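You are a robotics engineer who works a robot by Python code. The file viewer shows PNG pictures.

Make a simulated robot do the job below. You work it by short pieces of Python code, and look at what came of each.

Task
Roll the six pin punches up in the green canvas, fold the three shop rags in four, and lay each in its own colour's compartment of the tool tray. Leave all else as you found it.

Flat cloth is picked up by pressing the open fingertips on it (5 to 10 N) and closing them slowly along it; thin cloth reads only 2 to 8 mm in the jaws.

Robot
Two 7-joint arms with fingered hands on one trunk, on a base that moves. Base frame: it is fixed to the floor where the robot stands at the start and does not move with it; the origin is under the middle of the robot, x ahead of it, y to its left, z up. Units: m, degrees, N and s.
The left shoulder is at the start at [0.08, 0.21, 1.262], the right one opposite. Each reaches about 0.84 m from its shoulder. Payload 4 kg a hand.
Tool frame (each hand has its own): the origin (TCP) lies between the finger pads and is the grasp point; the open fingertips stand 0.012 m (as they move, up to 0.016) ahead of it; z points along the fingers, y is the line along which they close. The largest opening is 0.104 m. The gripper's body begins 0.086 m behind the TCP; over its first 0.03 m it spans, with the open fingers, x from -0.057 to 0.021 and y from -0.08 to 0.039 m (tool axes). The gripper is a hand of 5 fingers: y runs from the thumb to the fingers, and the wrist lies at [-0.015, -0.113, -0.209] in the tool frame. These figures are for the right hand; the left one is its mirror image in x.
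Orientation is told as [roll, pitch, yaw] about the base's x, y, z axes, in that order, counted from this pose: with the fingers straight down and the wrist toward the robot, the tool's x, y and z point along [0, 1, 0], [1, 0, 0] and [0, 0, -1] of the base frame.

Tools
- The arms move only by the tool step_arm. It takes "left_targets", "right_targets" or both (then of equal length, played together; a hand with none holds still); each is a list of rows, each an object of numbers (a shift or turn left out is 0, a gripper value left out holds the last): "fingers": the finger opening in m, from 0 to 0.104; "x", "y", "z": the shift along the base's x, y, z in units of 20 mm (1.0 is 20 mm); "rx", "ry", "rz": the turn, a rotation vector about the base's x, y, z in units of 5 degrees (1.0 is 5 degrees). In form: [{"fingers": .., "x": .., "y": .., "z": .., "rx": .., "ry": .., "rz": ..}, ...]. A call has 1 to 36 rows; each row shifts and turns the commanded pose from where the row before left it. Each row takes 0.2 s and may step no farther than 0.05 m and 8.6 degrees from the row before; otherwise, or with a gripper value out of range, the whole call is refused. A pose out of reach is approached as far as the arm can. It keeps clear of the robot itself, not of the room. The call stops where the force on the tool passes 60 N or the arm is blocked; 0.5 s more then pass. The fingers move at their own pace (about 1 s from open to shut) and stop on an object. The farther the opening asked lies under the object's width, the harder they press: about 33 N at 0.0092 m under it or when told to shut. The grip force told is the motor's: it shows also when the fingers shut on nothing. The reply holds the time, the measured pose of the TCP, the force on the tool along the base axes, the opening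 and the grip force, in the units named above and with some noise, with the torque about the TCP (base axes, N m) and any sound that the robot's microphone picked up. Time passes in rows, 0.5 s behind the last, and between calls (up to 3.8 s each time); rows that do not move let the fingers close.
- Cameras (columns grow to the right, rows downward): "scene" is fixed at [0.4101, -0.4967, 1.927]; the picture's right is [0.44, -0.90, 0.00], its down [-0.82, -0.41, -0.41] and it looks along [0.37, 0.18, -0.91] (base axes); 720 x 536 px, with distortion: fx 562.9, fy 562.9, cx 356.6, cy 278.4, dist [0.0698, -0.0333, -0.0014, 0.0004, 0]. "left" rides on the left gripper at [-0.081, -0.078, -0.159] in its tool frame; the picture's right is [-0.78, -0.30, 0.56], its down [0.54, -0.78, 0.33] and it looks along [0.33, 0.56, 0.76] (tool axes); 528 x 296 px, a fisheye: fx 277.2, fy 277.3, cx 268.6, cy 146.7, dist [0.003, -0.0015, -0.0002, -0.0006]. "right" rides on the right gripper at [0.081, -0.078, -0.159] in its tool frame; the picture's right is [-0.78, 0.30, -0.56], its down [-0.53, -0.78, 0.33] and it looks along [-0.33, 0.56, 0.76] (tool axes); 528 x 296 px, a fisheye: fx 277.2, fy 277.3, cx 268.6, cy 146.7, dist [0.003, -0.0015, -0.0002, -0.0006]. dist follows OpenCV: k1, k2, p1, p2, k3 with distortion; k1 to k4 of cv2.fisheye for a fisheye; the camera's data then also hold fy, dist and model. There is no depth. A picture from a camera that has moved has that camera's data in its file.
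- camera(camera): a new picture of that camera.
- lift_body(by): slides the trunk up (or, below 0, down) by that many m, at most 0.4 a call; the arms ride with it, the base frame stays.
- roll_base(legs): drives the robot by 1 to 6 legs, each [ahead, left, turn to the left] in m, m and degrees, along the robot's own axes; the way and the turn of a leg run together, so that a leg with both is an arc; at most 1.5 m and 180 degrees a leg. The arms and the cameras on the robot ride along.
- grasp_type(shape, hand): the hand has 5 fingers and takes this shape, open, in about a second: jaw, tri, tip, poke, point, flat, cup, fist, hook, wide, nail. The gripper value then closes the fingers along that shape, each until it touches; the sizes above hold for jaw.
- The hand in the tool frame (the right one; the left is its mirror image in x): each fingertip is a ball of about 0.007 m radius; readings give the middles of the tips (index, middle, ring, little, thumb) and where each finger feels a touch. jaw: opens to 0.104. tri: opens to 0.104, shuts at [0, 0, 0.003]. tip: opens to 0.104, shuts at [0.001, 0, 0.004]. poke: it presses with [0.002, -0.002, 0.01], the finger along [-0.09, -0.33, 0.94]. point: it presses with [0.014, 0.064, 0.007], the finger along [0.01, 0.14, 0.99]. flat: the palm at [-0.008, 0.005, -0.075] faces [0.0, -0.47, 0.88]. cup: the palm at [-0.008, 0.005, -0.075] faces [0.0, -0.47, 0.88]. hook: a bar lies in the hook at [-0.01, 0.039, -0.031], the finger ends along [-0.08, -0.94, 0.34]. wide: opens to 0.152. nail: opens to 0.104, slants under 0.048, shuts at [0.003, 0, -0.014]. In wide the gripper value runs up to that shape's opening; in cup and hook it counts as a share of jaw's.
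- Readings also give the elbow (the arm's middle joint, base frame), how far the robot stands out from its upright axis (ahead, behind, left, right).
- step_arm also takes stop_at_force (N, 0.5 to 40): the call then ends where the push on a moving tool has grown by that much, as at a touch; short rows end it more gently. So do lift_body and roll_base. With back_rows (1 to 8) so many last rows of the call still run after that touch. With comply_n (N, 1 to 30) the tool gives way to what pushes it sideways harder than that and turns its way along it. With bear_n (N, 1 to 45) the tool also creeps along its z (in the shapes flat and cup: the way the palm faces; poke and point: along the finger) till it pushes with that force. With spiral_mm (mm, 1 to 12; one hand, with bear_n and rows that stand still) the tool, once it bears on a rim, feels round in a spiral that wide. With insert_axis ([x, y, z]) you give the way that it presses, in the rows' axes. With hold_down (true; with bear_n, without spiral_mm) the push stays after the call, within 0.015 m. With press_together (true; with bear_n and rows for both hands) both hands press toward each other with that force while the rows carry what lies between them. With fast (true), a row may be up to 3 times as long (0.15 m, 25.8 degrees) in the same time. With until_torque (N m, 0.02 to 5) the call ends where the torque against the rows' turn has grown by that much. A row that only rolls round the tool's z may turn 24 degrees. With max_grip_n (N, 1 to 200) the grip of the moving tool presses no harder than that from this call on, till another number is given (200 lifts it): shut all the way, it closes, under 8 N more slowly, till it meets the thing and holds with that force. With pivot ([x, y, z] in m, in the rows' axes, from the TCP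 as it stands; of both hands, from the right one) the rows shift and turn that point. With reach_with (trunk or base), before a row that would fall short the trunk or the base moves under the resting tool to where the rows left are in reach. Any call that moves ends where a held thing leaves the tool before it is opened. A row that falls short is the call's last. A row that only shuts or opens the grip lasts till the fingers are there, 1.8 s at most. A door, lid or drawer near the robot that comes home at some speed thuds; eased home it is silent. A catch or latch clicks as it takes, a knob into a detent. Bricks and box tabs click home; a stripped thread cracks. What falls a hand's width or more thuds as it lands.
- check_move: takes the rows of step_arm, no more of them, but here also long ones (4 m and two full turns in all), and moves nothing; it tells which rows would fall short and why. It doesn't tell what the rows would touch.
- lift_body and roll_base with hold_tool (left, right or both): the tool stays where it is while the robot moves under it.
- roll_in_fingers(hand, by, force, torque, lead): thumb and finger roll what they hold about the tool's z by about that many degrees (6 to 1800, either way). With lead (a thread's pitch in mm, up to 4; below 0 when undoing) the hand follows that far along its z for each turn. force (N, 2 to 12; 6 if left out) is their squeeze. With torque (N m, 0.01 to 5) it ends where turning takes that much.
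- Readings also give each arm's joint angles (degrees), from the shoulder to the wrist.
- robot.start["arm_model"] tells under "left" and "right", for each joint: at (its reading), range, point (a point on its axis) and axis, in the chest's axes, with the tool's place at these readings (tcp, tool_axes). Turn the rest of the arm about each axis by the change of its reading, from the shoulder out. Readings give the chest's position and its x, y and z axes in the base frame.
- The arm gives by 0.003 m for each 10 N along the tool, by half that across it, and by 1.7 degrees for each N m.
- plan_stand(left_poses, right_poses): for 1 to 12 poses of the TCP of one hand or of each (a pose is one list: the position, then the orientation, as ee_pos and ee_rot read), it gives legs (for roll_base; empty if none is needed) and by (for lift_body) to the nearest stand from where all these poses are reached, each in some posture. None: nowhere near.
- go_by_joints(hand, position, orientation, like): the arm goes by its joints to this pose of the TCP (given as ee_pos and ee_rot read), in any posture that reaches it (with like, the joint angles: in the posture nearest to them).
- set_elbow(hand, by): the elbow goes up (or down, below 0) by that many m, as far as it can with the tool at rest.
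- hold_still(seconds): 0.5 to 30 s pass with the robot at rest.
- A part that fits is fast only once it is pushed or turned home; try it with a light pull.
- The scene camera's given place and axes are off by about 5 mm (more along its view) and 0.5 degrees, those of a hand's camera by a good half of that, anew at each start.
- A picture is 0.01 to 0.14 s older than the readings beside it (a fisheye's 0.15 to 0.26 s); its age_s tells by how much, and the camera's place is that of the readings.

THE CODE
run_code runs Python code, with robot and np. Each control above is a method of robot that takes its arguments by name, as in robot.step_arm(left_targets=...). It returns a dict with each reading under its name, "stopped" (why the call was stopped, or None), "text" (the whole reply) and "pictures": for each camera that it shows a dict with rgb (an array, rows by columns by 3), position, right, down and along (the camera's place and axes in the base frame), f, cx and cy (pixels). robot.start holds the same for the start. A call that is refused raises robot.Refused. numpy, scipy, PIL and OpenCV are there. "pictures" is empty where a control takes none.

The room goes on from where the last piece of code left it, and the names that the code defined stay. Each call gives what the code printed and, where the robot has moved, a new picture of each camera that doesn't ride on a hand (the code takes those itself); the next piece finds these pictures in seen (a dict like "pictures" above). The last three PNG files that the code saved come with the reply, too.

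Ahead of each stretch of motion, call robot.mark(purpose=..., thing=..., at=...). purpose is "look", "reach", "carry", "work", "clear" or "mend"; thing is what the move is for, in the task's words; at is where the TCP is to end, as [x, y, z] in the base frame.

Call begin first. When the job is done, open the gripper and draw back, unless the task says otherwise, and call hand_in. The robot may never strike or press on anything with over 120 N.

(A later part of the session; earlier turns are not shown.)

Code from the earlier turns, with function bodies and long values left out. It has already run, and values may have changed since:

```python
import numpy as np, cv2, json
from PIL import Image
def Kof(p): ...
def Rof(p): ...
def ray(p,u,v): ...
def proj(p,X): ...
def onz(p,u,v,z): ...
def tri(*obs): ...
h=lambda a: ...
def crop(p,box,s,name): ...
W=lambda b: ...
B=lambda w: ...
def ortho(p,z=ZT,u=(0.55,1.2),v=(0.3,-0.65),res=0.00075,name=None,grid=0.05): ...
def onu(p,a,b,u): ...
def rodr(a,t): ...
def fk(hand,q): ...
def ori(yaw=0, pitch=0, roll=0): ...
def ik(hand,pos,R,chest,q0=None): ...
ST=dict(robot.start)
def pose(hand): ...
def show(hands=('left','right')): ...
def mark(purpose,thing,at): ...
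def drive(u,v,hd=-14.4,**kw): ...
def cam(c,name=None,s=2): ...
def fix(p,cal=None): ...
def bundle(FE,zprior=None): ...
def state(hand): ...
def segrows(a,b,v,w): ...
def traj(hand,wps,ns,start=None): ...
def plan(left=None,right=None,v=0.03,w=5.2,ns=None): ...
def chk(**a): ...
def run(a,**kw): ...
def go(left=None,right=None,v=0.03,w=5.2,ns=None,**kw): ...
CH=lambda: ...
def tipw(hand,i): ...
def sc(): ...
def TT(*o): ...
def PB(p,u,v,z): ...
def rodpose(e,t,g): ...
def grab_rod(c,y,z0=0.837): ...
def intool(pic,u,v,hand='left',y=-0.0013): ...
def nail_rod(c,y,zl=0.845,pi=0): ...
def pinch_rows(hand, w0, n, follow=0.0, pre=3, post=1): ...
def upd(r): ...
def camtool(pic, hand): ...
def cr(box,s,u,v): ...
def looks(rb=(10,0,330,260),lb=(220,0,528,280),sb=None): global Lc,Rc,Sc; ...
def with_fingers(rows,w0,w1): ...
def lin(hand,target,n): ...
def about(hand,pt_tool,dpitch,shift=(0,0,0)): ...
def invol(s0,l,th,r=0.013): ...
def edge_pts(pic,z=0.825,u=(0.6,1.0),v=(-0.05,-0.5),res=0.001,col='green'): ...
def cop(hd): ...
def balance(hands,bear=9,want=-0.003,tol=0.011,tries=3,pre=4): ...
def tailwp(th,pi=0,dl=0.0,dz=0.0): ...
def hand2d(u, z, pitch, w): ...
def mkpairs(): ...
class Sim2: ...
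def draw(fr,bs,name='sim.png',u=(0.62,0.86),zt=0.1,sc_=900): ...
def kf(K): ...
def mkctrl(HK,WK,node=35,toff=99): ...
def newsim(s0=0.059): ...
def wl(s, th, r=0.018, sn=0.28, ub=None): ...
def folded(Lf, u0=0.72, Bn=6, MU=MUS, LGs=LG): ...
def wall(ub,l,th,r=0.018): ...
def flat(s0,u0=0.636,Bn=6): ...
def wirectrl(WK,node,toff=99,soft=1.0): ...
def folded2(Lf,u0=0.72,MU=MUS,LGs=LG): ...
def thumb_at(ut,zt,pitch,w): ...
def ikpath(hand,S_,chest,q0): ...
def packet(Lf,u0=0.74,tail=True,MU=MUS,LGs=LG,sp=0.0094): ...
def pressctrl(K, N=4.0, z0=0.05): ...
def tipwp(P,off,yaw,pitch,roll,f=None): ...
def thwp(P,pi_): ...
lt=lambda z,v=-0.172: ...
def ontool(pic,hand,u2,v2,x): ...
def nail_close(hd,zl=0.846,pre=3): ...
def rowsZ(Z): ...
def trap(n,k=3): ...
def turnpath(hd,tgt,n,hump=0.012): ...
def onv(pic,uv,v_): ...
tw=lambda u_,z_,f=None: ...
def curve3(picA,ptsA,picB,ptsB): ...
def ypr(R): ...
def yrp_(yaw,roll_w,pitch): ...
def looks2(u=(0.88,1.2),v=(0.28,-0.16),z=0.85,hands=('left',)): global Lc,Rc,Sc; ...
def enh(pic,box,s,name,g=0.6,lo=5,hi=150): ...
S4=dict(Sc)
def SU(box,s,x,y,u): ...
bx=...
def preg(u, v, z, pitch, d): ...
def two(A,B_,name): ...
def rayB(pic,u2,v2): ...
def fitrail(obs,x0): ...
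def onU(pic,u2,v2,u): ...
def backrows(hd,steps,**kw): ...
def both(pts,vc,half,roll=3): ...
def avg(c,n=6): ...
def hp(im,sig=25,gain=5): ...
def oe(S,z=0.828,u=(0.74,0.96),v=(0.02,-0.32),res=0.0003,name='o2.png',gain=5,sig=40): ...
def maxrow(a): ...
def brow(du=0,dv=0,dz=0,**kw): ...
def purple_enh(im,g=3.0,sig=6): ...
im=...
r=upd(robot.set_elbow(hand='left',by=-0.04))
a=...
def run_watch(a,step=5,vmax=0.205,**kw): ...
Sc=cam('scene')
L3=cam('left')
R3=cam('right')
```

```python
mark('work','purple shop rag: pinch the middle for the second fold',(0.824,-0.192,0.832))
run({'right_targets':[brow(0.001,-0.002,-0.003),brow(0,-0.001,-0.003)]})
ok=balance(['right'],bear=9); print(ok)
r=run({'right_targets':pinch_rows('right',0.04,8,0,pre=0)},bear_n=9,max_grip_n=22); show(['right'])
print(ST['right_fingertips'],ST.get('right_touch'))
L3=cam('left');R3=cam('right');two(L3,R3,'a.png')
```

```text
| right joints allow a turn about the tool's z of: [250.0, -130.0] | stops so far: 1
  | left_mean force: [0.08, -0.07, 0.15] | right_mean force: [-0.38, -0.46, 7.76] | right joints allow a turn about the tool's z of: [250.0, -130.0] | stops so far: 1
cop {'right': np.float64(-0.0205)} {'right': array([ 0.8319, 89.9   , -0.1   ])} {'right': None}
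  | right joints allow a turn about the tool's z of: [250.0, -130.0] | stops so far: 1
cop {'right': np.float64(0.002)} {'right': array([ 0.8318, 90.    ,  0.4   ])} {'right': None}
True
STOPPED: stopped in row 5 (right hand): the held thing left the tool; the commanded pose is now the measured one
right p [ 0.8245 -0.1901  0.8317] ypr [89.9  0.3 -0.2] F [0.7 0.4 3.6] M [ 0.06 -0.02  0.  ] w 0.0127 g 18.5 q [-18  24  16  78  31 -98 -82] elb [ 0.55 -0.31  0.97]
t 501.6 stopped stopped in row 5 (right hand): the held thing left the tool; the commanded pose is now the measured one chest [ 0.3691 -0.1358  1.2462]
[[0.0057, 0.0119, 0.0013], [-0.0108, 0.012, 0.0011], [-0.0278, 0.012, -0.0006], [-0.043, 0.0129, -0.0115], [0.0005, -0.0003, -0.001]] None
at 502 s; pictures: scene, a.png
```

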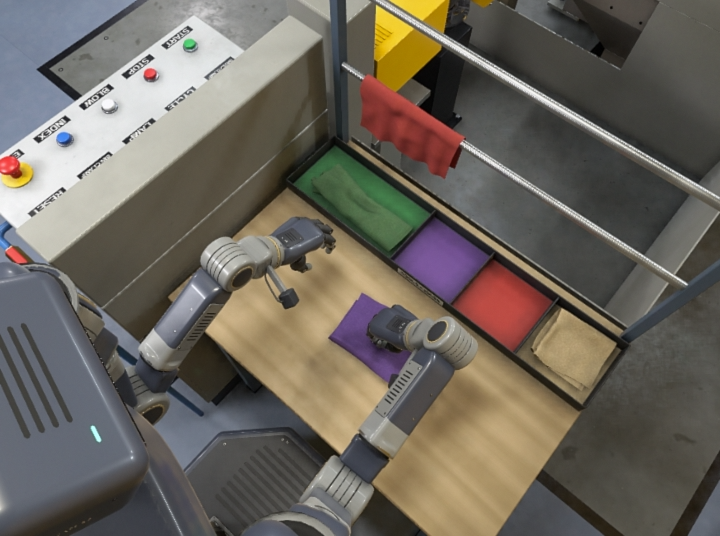

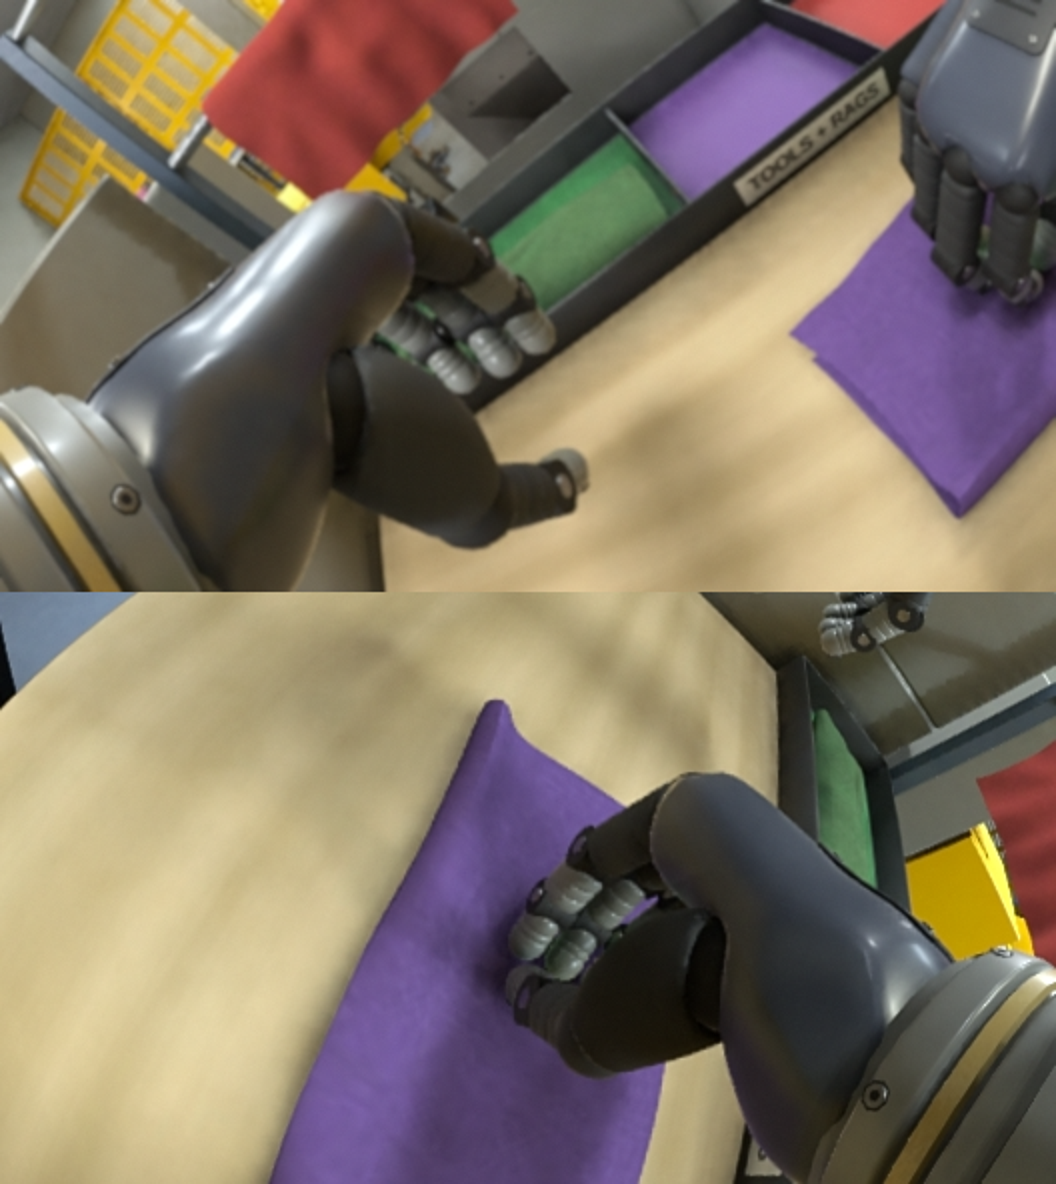

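```python
mark('mend','purple shop rag: pinch the middle anew',(0.824,-0.205,0.832))
run({'right_targets':[brow(0,0,0.006),brow(0,-0.004,0.003,fingers=0.04),brow(0,-0.006,0,fingers=0.06),dict(x=0.0)]}); show(['right'])
Sc=cam('scene');ortho(fix(Sc),z=0.828,u=(0.72,0.98),v=(0.0,-0.38),res=0.0004,name='o2.png',grid=0.02)
L3=cam('left'); R3=cam('right'); two(L3,R3,'b.png')
```

```text
| right joints allow a turn about the tool's z of: [260.0, -130.0] | stops so far: 1
right p [ 0.8256 -0.2002  0.8375] ypr [90.1  0.4  0. ] F [0.1 0.  0.5] M [ 0.01 -0.02  0.02] w 0.0586 g 0.1 q [-16  25  16  79  31 -99 -82] elb [ 0.55 -0.31  0.96]
t 502.9 stopped None chest [ 0.3694 -0.1356  1.2463]
at 503 s; pictures: scene, o2.png, b.png
```

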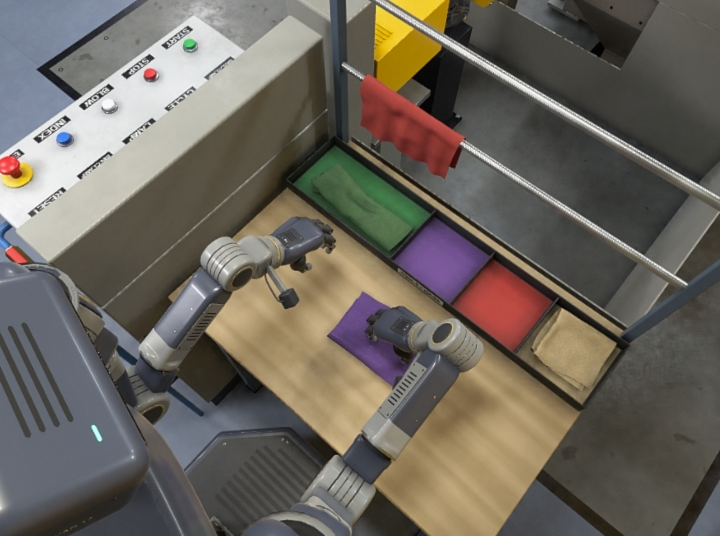

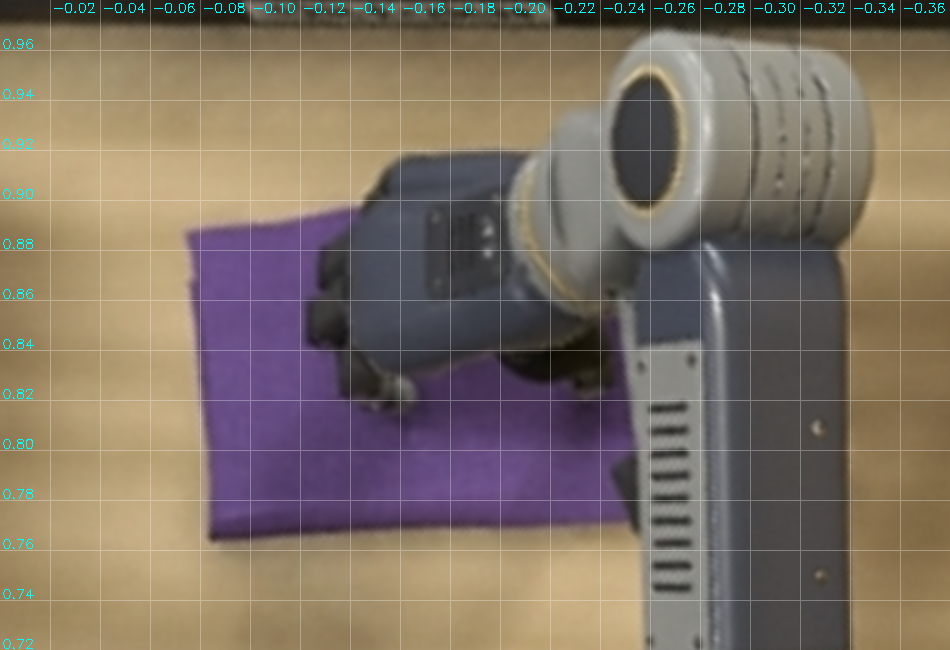

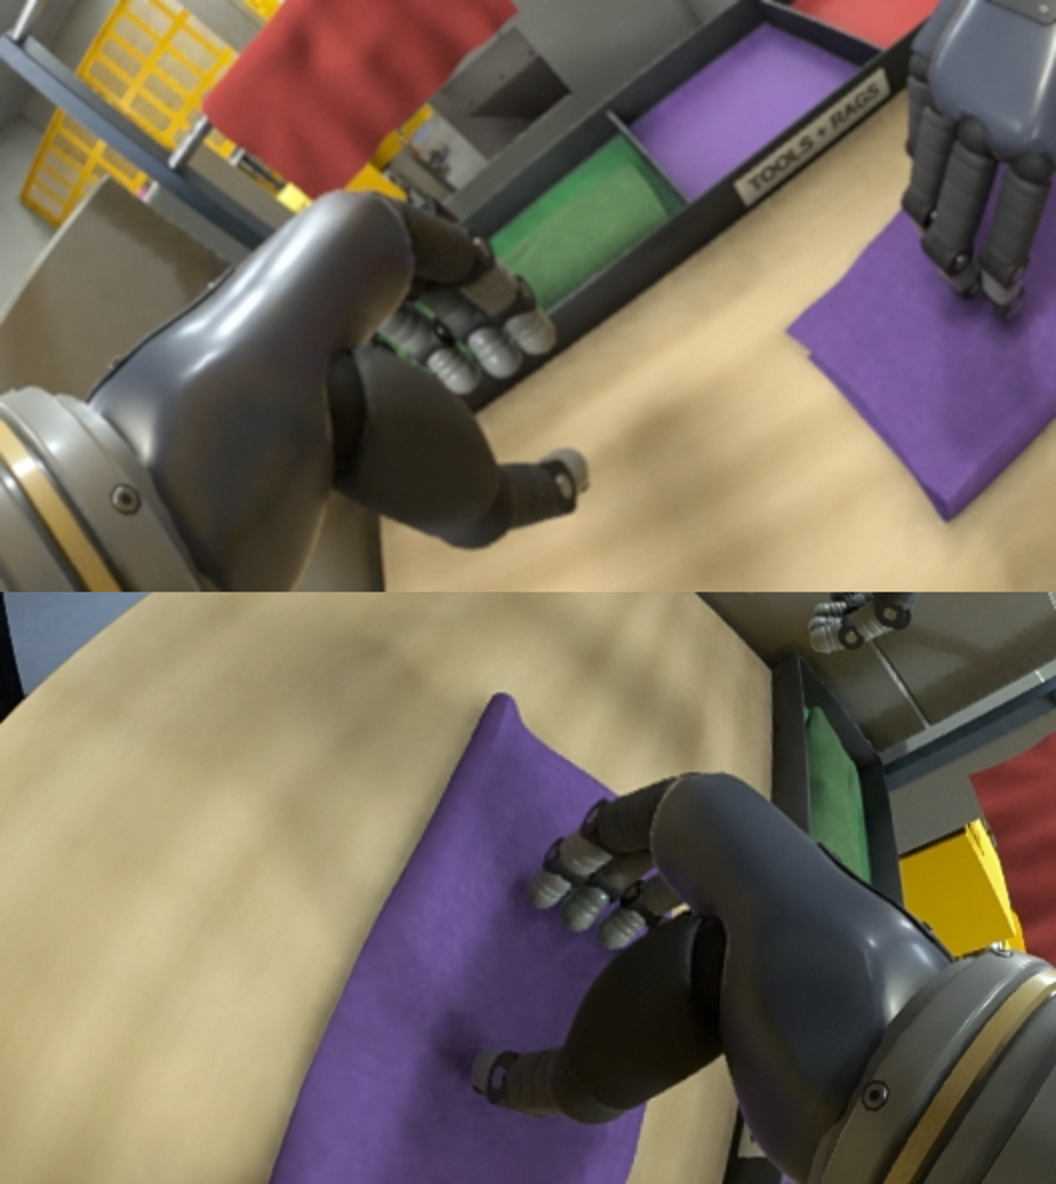

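```python
mark('work','purple shop rag: pinch the middle for the second fold',(0.826,-0.204,0.832))
run({'right_targets':lin('right',(0.826,-0.204,0.834,94,0.1,0),2)})
ok=balance(['right'],bear=11,want=-0.006,tol=0.010); print(ok)
rows=[dict(fingers=float(w)) for w in (0.055,0.05,0.045,0.04)]
r=run({'right_targets':rows},bear_n=11,max_grip_n=22); show(['right']);print(cop('right'))
print(ST['right_fingertips'],ST.get('right_touch'))
L3=cam('left');R3=cam('right');two(L3,R3,'a.png')
```

```text
| right joints allow a turn about the tool's z of: [260.0, -120.0] | stops so far: 1
  | left_mean force: [0.02, 0.06, 0.04] | right_mean force: [-1.26, -0.05, 8.66] | right joints allow a turn about the tool's z of: [260.0, -120.0] | stops so far: 1
cop {'right': np.float64(0.0015)} {'right': array([ 0.8328, 94.    ,  0.    ])} {'right': None}
True
  | left_mean force: [0.16, -0.02, 0.18] | right_mean force: [0.1, 0.86, 9.29] | right joints allow a turn about the tool's z of: [260.0, -120.0] | stops so far: 1
right p [ 0.8271 -0.2026  0.8312] ypr [94.  -0.2 -0.6] F [-0.3  2.3  8.8] M [ 0.11 -0.01  0.02] w 0.0271 g 5.4 q [ -15   26   15   76   31 -100  -87] elb [ 0.56 -0.31  0.97]
t 507.0 stopped None chest [ 0.369  -0.1361  1.2463]
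[-0.0024  0.012 ]
[[0.0064, 0.017, 0.002], [-0.0112, 0.0202, 0.0023], [-0.0285, 0.0209, -0.0002], [-0.0427, 0.0202, -0.0116], [0.0018, -0.005, -0.0016]] None
at 507 s; pictures: scene, a.png
```

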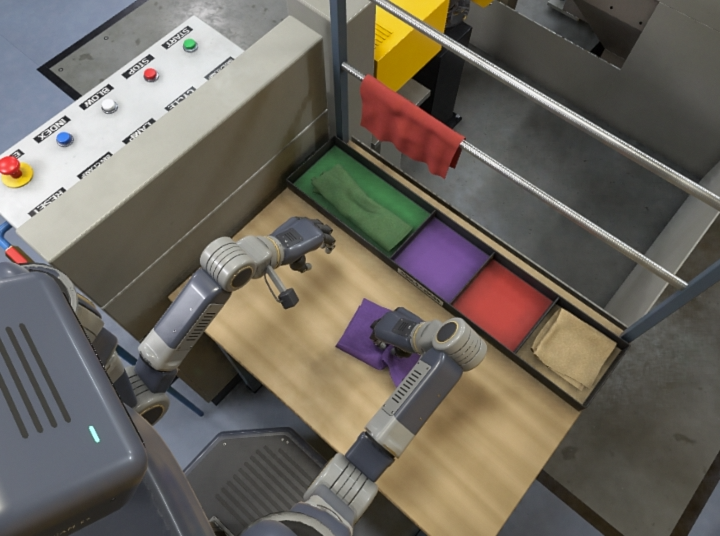

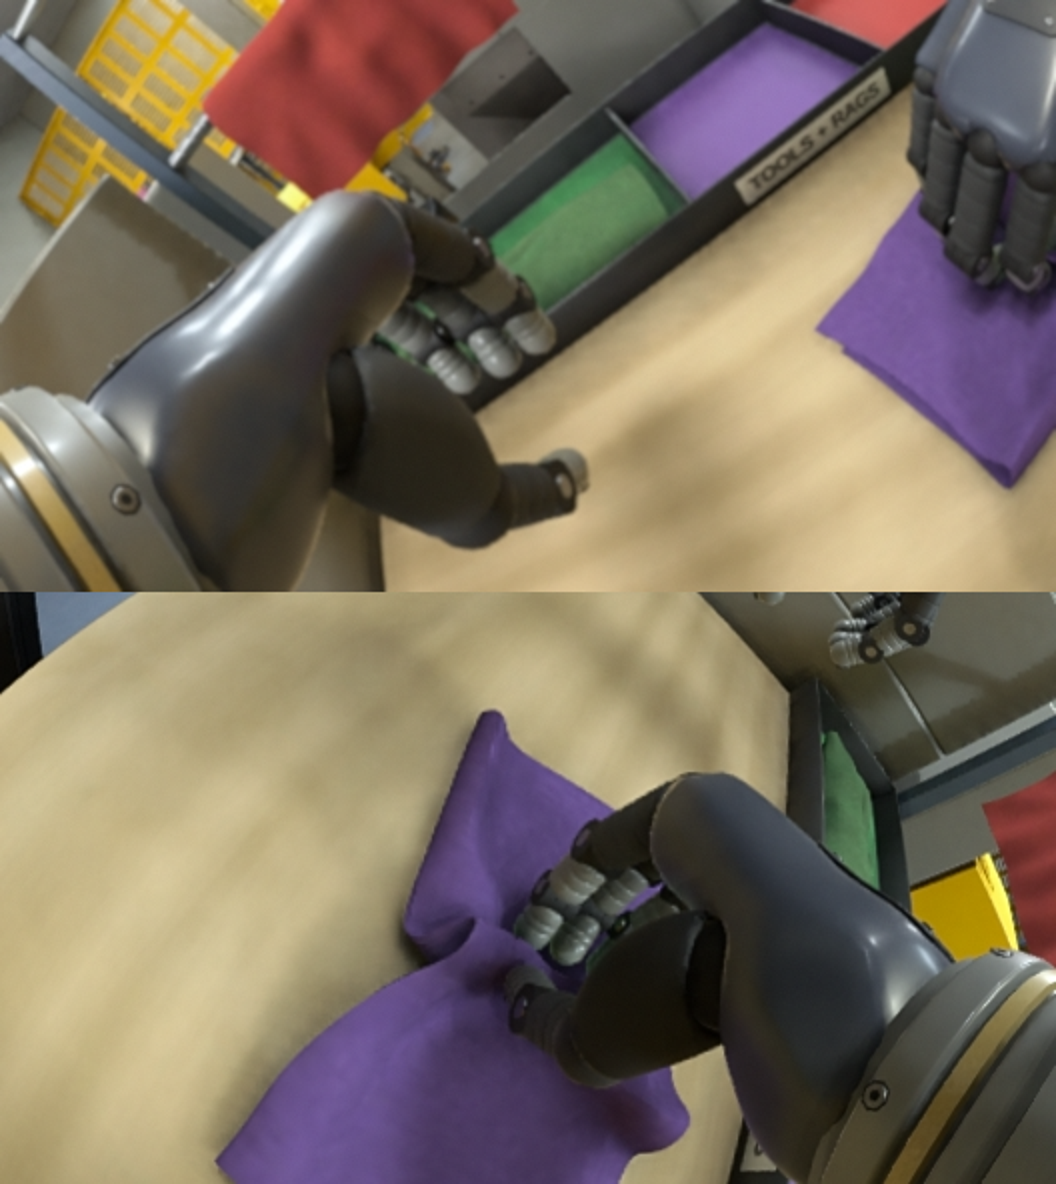

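```python
rows=[dict(fingers=0.015),dict(fingers=0.0),dict(x=0.0)]
r=run({'right_targets':rows},bear_n=7,max_grip_n=22); show(['right'])
print(ST['right_fingertips'],ST.get('right_touch'))
mark('carry','purple shop rag',(1.09,-0.148,0.85))
r=run({'right_targets':[dict(z=z) for z in (0.4,0.5,0.7,0.7,0.4)]}); show(['right'])
L3=cam('left');R3=cam('right');two(L3,R3,'a.png');Sc=cam('scene');crop(Sc,(320,270,470,410),6,'s.png')
```

```text
| left_mean force: [0.05, 0.16, 0.12] | right_mean force: [0.22, -0.75, 6.59] | right joints allow a turn about the tool's z of: [260.0, -120.0] | stops so far: 1
right p [ 0.8256 -0.2044  0.8315] ypr [93.9 -0.1 -0.5] F [-0.8 -2.1  9.9] M [0.08 0.   0.02] w 0.0103 g 22.1 q [ -15   26   15   76   31 -100  -87] elb [ 0.56 -0.31  0.97]
t 508.9 stopped None chest [ 0.3697 -0.1373  1.2444]
[[0.0047, 0.0125, 0.003], [-0.0122, 0.009, 0.0012], [-0.0271, 0.0088, 0.0002], [-0.0434, 0.0108, -0.0125], [0.0016, -0.0021, -0.0008]] None
  | right joints allow a turn about the tool's z of: [270.0, -130.0] | stops so far: 1
right p [ 0.8247 -0.2045  0.882 ] ypr [93.8  0.2  0. ] F [ 0.7 -0.   0. ] M [-0.01  0.01  0.01] w 0.0035 g 22.3 q [ -15   29   14   82   32 -108  -82] elb [ 0.57 -0.31  0.97]
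t 511.1 stopped None chest [ 0.3703 -0.1364  1.2464]
at 511 s; pictures: scene, a.png, s.png
```

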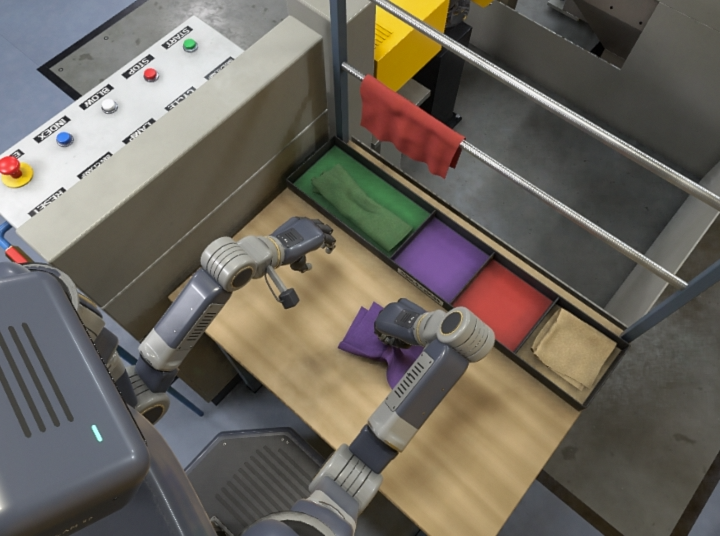

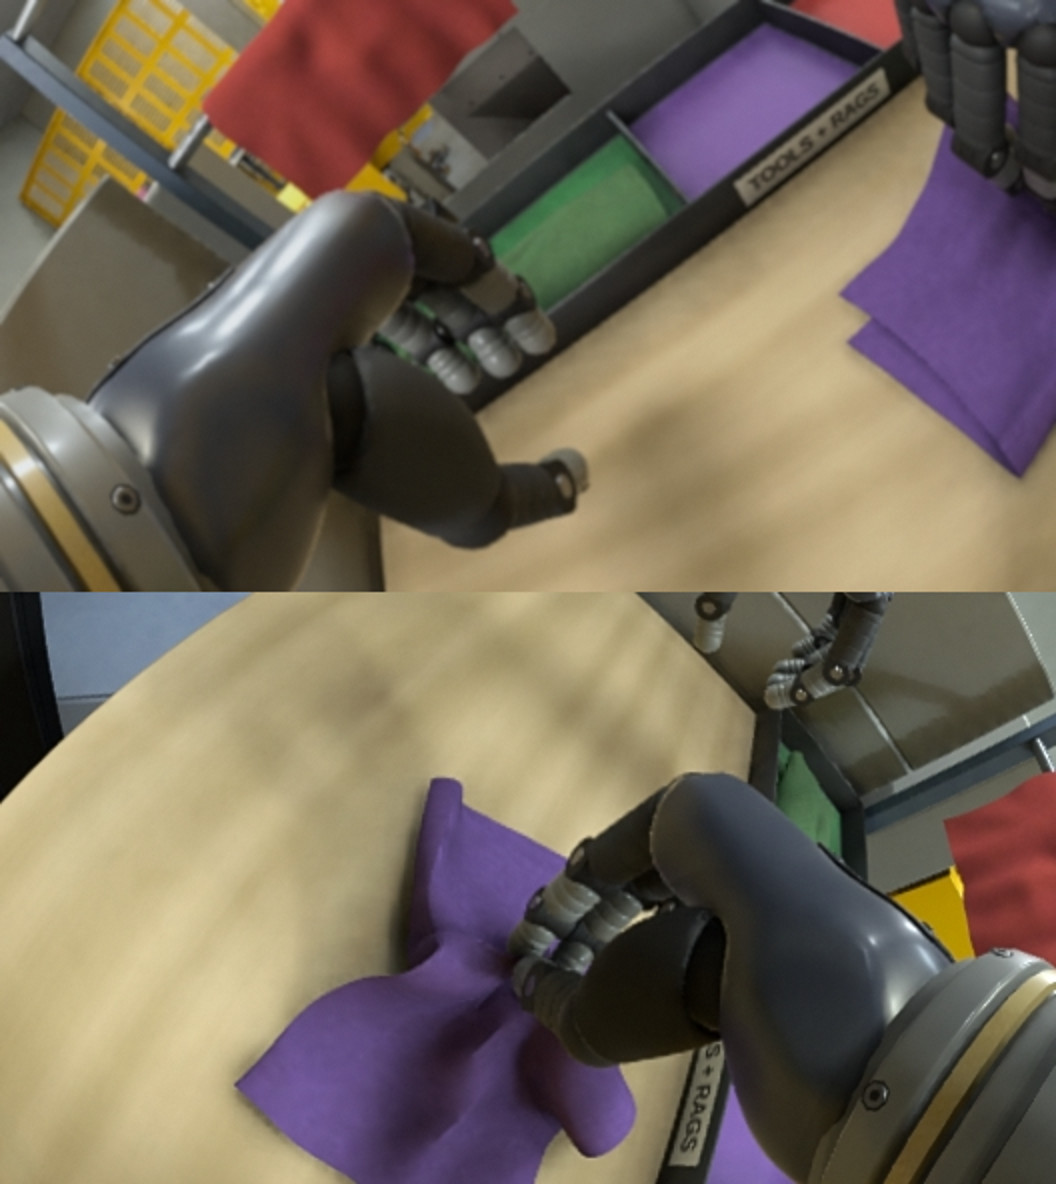

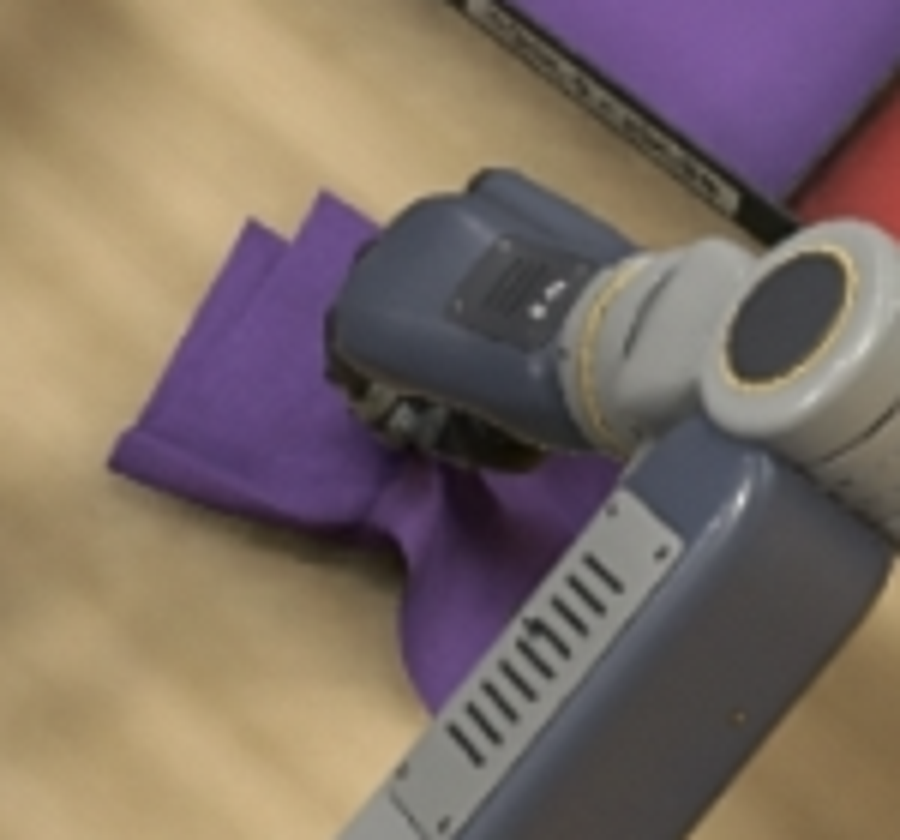

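```python
mark('mend','purple shop rag: set the top layer back down',(0.825,-0.2045,0.838))
rows=[dict(z=z) for z in (-0.4,-0.7,-0.7,-0.35)]+[dict(fingers=0.015),dict(fingers=0.03),dict(fingers=0.045),dict(fingers=0.06),dict(z=0.4),dict(z=0.4)]
r=run({'right_targets':rows}); show(['right'])
L3=cam('left');R3=cam('right');two(L3,R3,'a.png');Sc=cam('scene');crop(Sc,(320,270,470,410),6,'s.png')
ortho(fix(Sc),z=0.828,u=(0.72,0.98),v=(0.0,-0.38),res=0.0004,name='o2.png',grid=0.02)
```

```text
| right joints allow a turn about the tool's z of: [260.0, -130.0] | stops so far: 1
right p [ 0.8266 -0.2054  0.8536] ypr [93.8  0.2 -0.1] F [-0.2  0.3  0. ] M [0.   0.   0.03] w 0.0588 g 0.2 q [ -14   27   14   78   31 -104  -84] elb [ 0.56 -0.31  0.97]
t 515.5 stopped None chest [ 0.37   -0.1364  1.2464]
at 516 s; pictures: scene, a.png, s.png, o2.png
```

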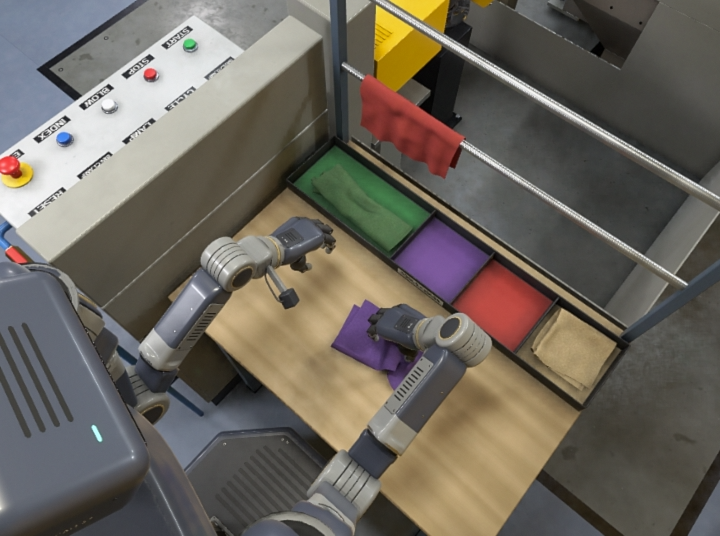

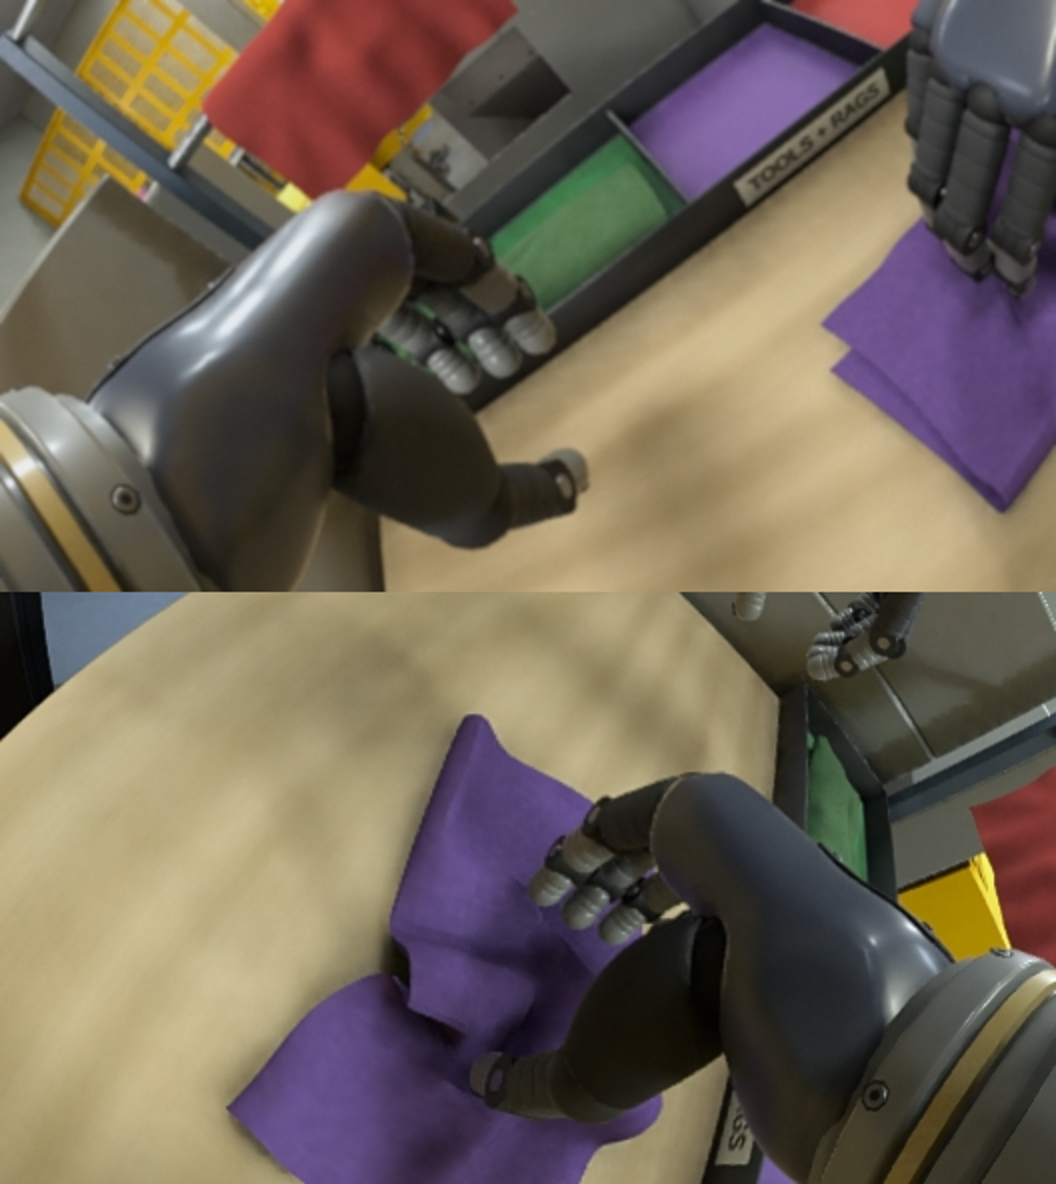

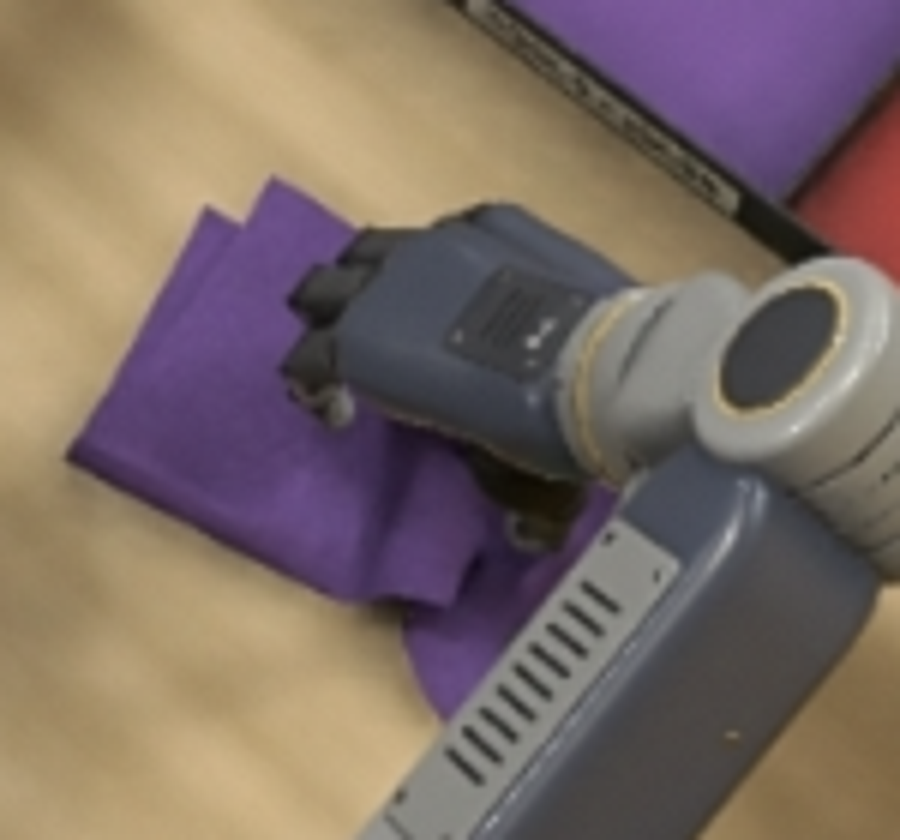

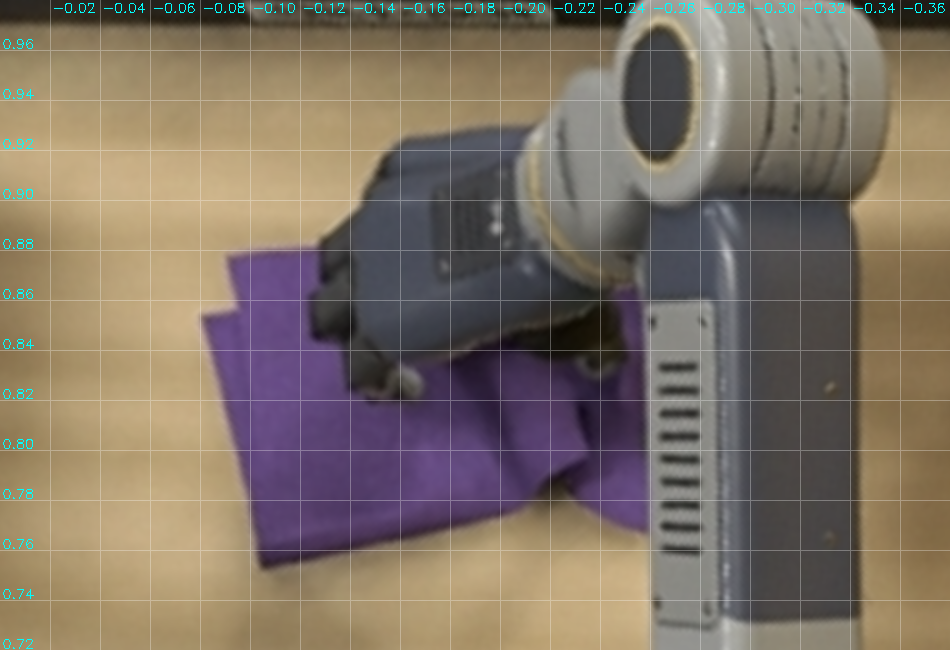

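```python
RA=avg('right',5);SA=avg('scene',8)
raw=ortho(fix(RA),z=0.83,u=(0.72,0.93),v=(-0.06,-0.34),res=0.0003,name='r.png',grid=0.02)
im=purple_enh(cv2.resize(RA['rgb'][110:296,90:350],None,fx=4,fy=4,interpolation=cv2.INTER_CUBIC),3.5);Image.fromarray(im).save('a.png')
bx=(320,270,470,410)
for nm,ps,pr in [('apex near',(452,605),(410,415)),('apex mid',(482,548),(462,443)),('left foot near',(350,603),(392,345)),('right foot near',(403,622),(390,383))]:
    print(nm,TT((Sc,*cr(bx,6,*ps)),(R3,*pr)))
print('right near corner',PB(R3,228,516,0.828),'left',PB(R3,470,123,0.835))
```

```text
Traceback (most recent call last):
  File "code186", line 2, in <module>
    raw=ortho(fix(RA),z=0.83,u=(0.72,0.93),v=(-0.06,-0.34),res=0.0003,name='r.png',grid=0.02)
  File "code4", line 24, in ortho
    if name: Image.fromarray(im).save(name)
             ~~~~~~~~~~~~~~~^^^^
TypeError: Cannot handle this data type: (1, 1, 3), <f4
at 516 s; pictures: none, as the robot has not moved
```

```python
def u8(p): q=dict(p);q['rgb']=np.clip(p['rgb'],0,255).astype(np.uint8);return q
raw=ortho(fix(u8(RA)),z=0.83,u=(0.72,0.93),v=(-0.06,-0.34),res=0.0003,name='r.png',grid=0.02)
im=purple_enh(cv2.resize(RA['rgb'][110:296,90:350],None,fx=4,fy=4,interpolation=cv2.INTER_CUBIC),3.5);Image.fromarray(im).save('a.png')
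bx=(320,270,470,410)
for nm,ps,pr in [('apex near',(452,605),(410,415)),('apex mid',(482,548),(462,443)),('left foot near',(350,603),(392,345)),('right foot near',(403,622),(390,383))]:
    print(nm,TT((Sc,*cr(bx,6,*ps)),(R3,*pr)))
print('right near corner',PB(R3,228,516,0.828),'left',PB(R3,470,123,0.835))
```

```text
apex near (array([ 0.7926, -0.2395,  0.8548]), [0.0004, 0.0004])
apex mid (array([ 0.8172, -0.2334,  0.842 ]), [0.0003, 0.0003])
left foot near (array([ 0.7811, -0.2084,  0.8187]), [0.0015, 0.0015])
right foot near (array([ 0.7841, -0.2281,  0.836 ]), [0.002, 0.002])
right near corner [ 0.7626 -0.2954  0.828 ] left [ 0.7544 -0.1033  0.835 ]
at 516 s; pictures: r.png, a.png
```

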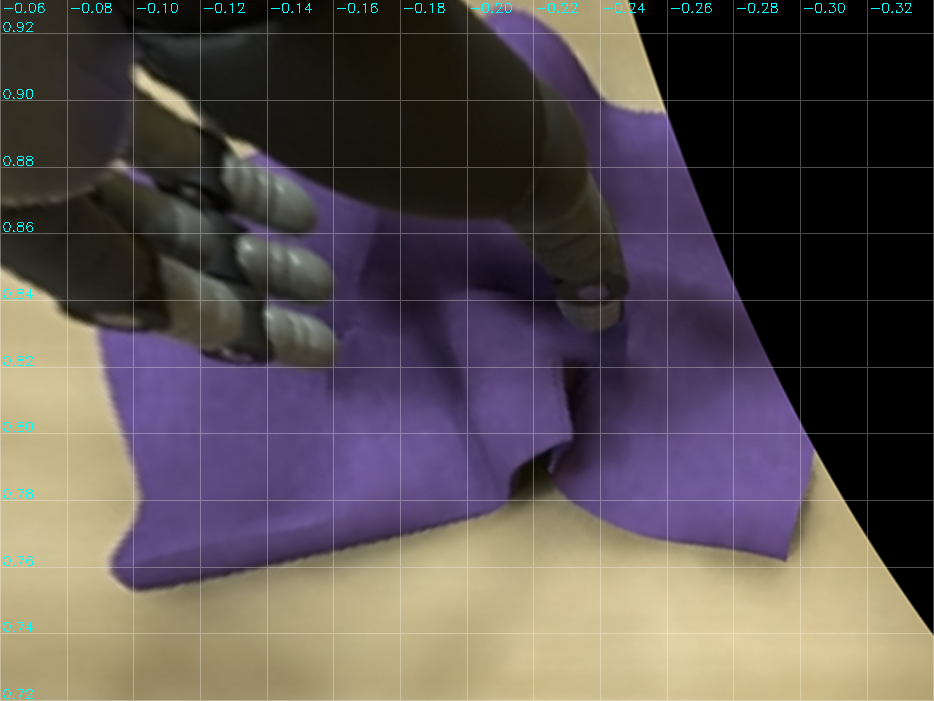

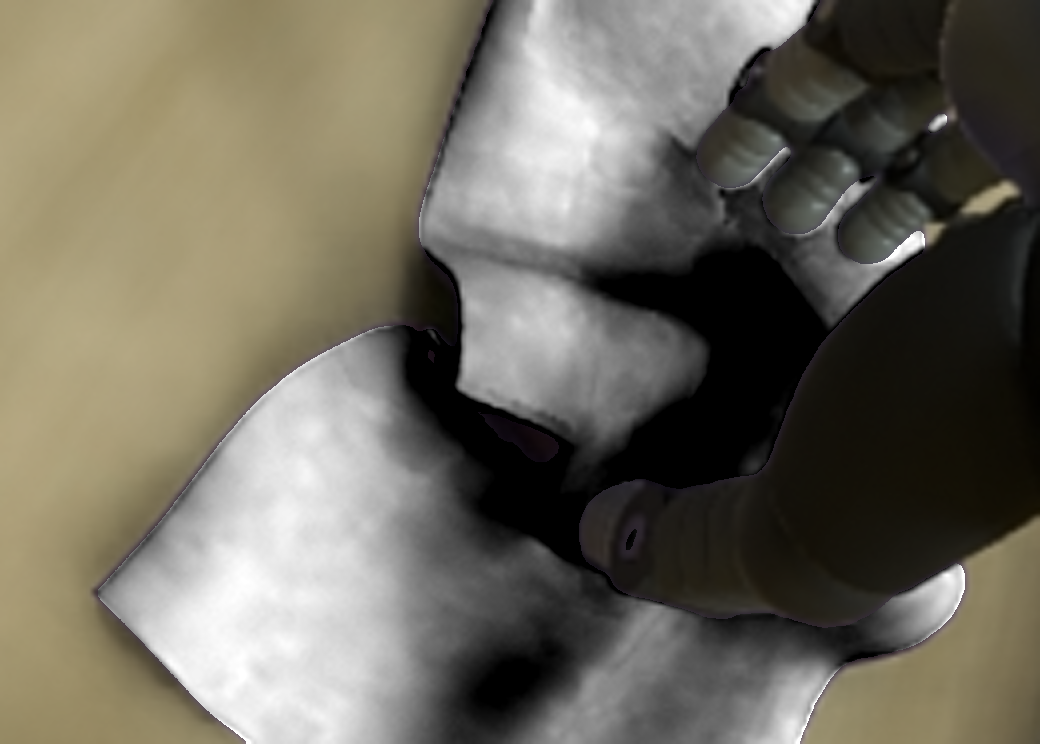

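```python
mark('mend','purple shop rag: smooth the strip flat',(0.822,-0.2,0.833))
a=plan(left=[(0.83,-0.08,0.885,0,-5,-2,0.014),(0.822,-0.124,0.85,3,0,-2),(0.822,-0.124,0.8355,3,0,-2)],
       right=[(0.826,-0.235,0.885,92,0,0),(0.826,-0.283,0.858,88,0,0,0.012),(0.826,-0.284,0.8355,88,0,0)],ns=[5,4,3])
print(maxrow(a));chk(**a)
ok=run_watch(a,4); show(['left','right'])
L3=cam('left');R3=cam('right');two(L3,R3,'a.png');Sc=cam('scene')
ortho(fix(Sc),z=0.828,u=(0.72,0.98),v=(0.0,-0.38),res=0.0004,name='o2.png',grid=0.02)
```

```text
(np.float64(26.7), np.float64(2.9))
12 rows: every row is in reach
left fingertips at the last pose, as now bent (base frame): [[0.789, -0.335, 0.832], [0.792, -0.319, 0.832], [0.796, -0.302, 0.835], [0.801, -0.288, 0.847], [0.74, -0.319, 0.833]]
right fingertips at the last pose, as now bent (base frame): [[0.734, -0.442, 0.832], [0.75, -0.446, 0.832], [0.767, -0.45, 0.836], [0.782, -0.453, 0.849], [0.719, -0.515, 0.833]]
  | left joints allow a turn about the tool's z of: [220.0, -160.0] | right joints allow a turn about the tool's z of: [270.0, -130.0] | stops so far: 1
row 12 left elbow [ 0.438 -0.001  0.956]
left p [ 0.8221 -0.1232  0.8363] ypr [ 3.1 -0.2 -1.9] F [ 0.3 -0.   0.5] M [0.   0.   0.01] w 0.0121 g 0.0 q [-84  16  59  96 -29 -69  27] elb [ 0.44 -0.    0.96]
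right p [ 0.8245 -0.2846  0.8372] ypr [88.4  0.1 -0.2] F [-0.4 -0.2 -0.4] M [ 0.   -0.02  0.  ] w 0.0105 g 0.1 q [  -5   24   17   79   31 -106  -91] elb [ 0.55 -0.33  0.96]
t 518.9 stopped None chest [ 0.3714 -0.1363  1.2447]
at 519 s; pictures: scene, a.png, o2.png
```

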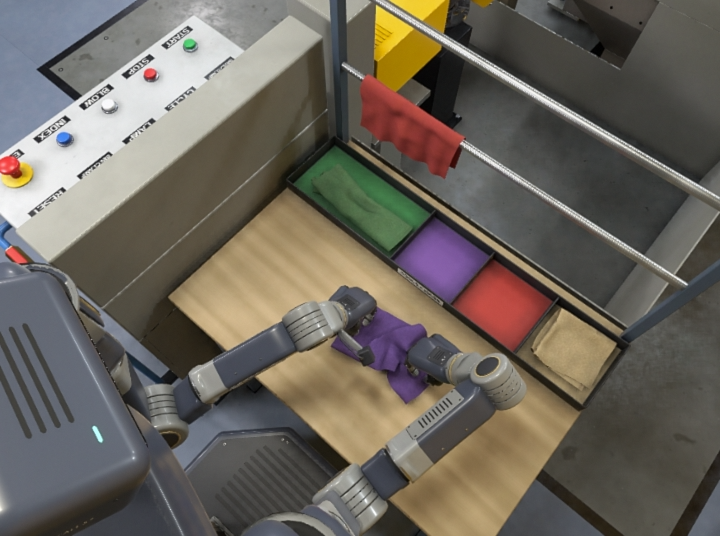

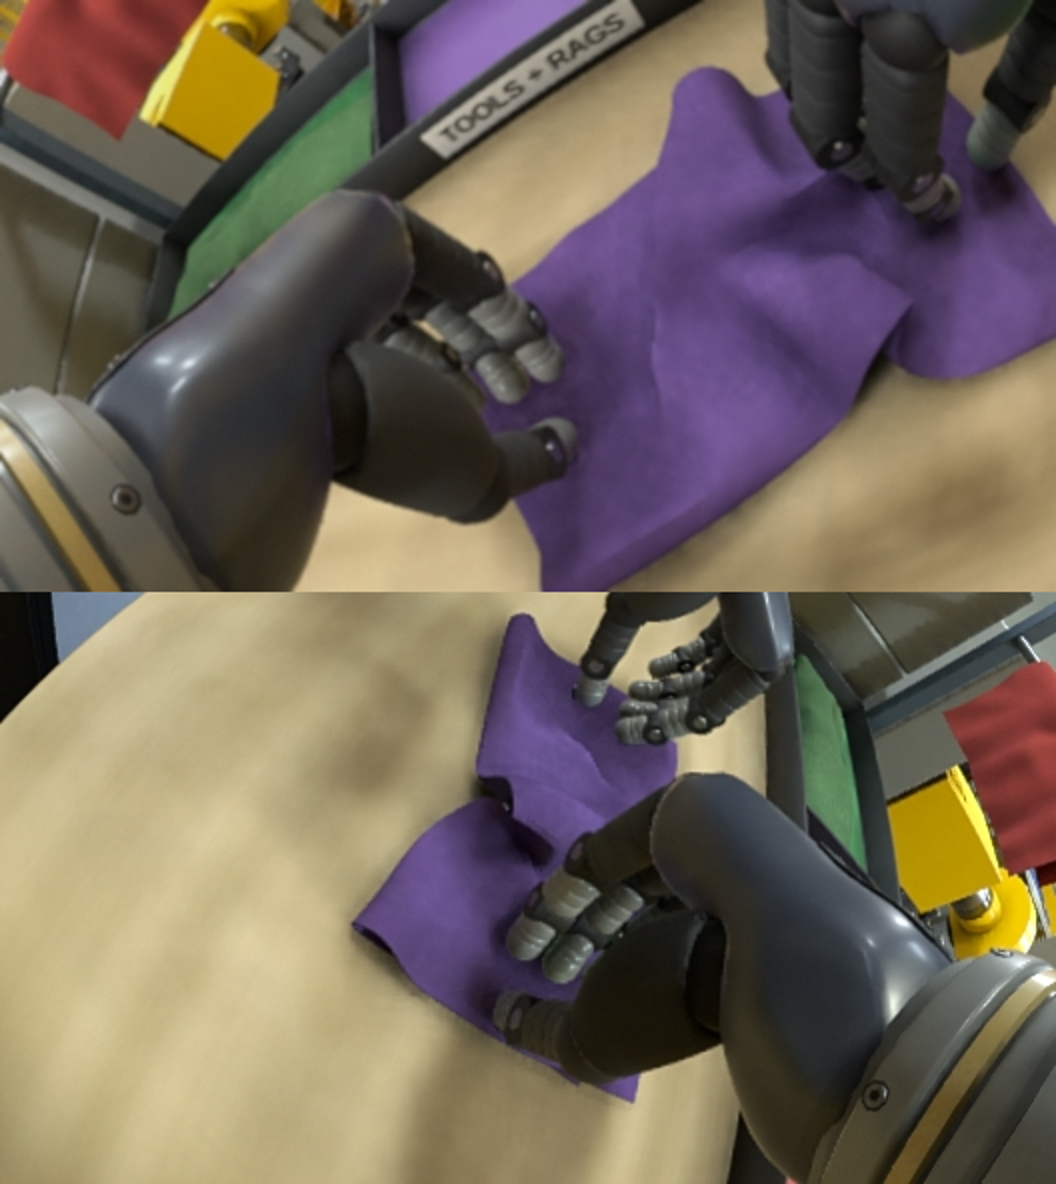

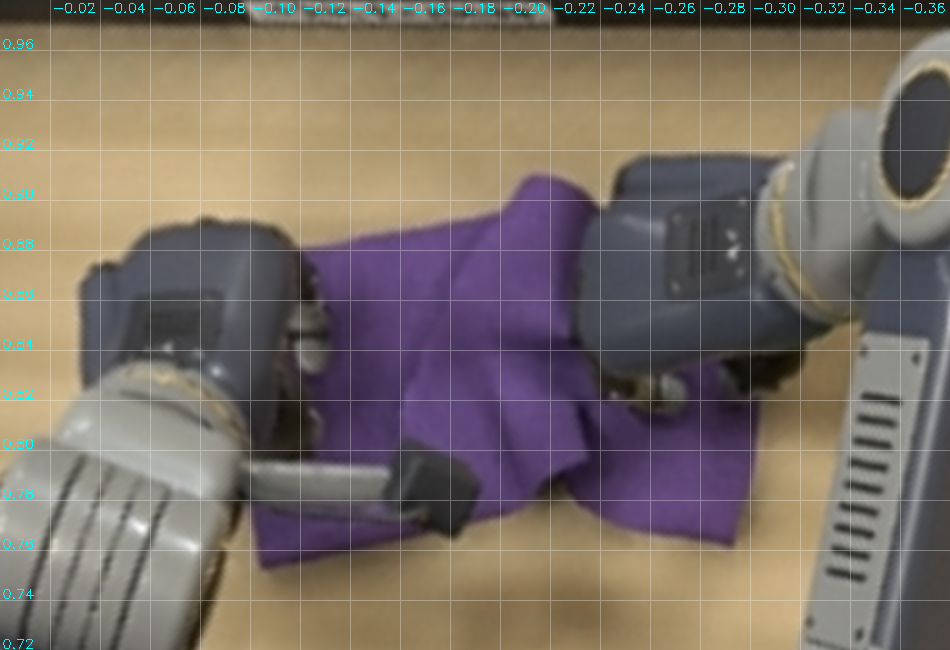

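```python
a={'left_targets':[dict(z=-0.1)]+[dict(x=0.0)]*3+[brow(0,0.003,rz=-0.15) for _ in range(8)],
   'right_targets':[dict(z=-0.1)]+[dict(x=0.0)]*3+[brow(0,-0.0027,rz=0.25) for _ in range(8)]}
r=run(a,bear_n=6); show(['left','right'])
L3=cam('left');R3=cam('right');two(L3,R3,'a.png');Sc=cam('scene')
ortho(fix(Sc),z=0.828,u=(0.72,0.98),v=(0.0,-0.38),res=0.0004,name='o2.png',grid=0.02)
```

```text
| left joints allow a turn about the tool's z of: [130.0, -170.0] | right joints allow a turn about the tool's z of: [290.0, -110.0] | stops so far: 1
left p [ 0.823  -0.1024  0.8332] ypr [-3.1 -0.4 -2.1] F [ 1.2 -1.   4.4] M [-0.03 -0.04 -0.01] w 0.0128 g 2.5 q [-82  11  60  99 -19 -68  19] elb [0.44 0.03 0.95]
right p [ 0.8255 -0.3024  0.8338] ypr [97.9 -0.2 -0.1] F [1.  2.5 5. ] M [-0.02 -0.04 -0.01] w 0.013 g 0.1 q [  -1   28   15   73   30 -111 -102] elb [ 0.58 -0.34  0.97]
t 521.8 stopped None chest [ 0.3697 -0.1366  1.2457]
at 522 s; pictures: scene, a.png, o2.png
```

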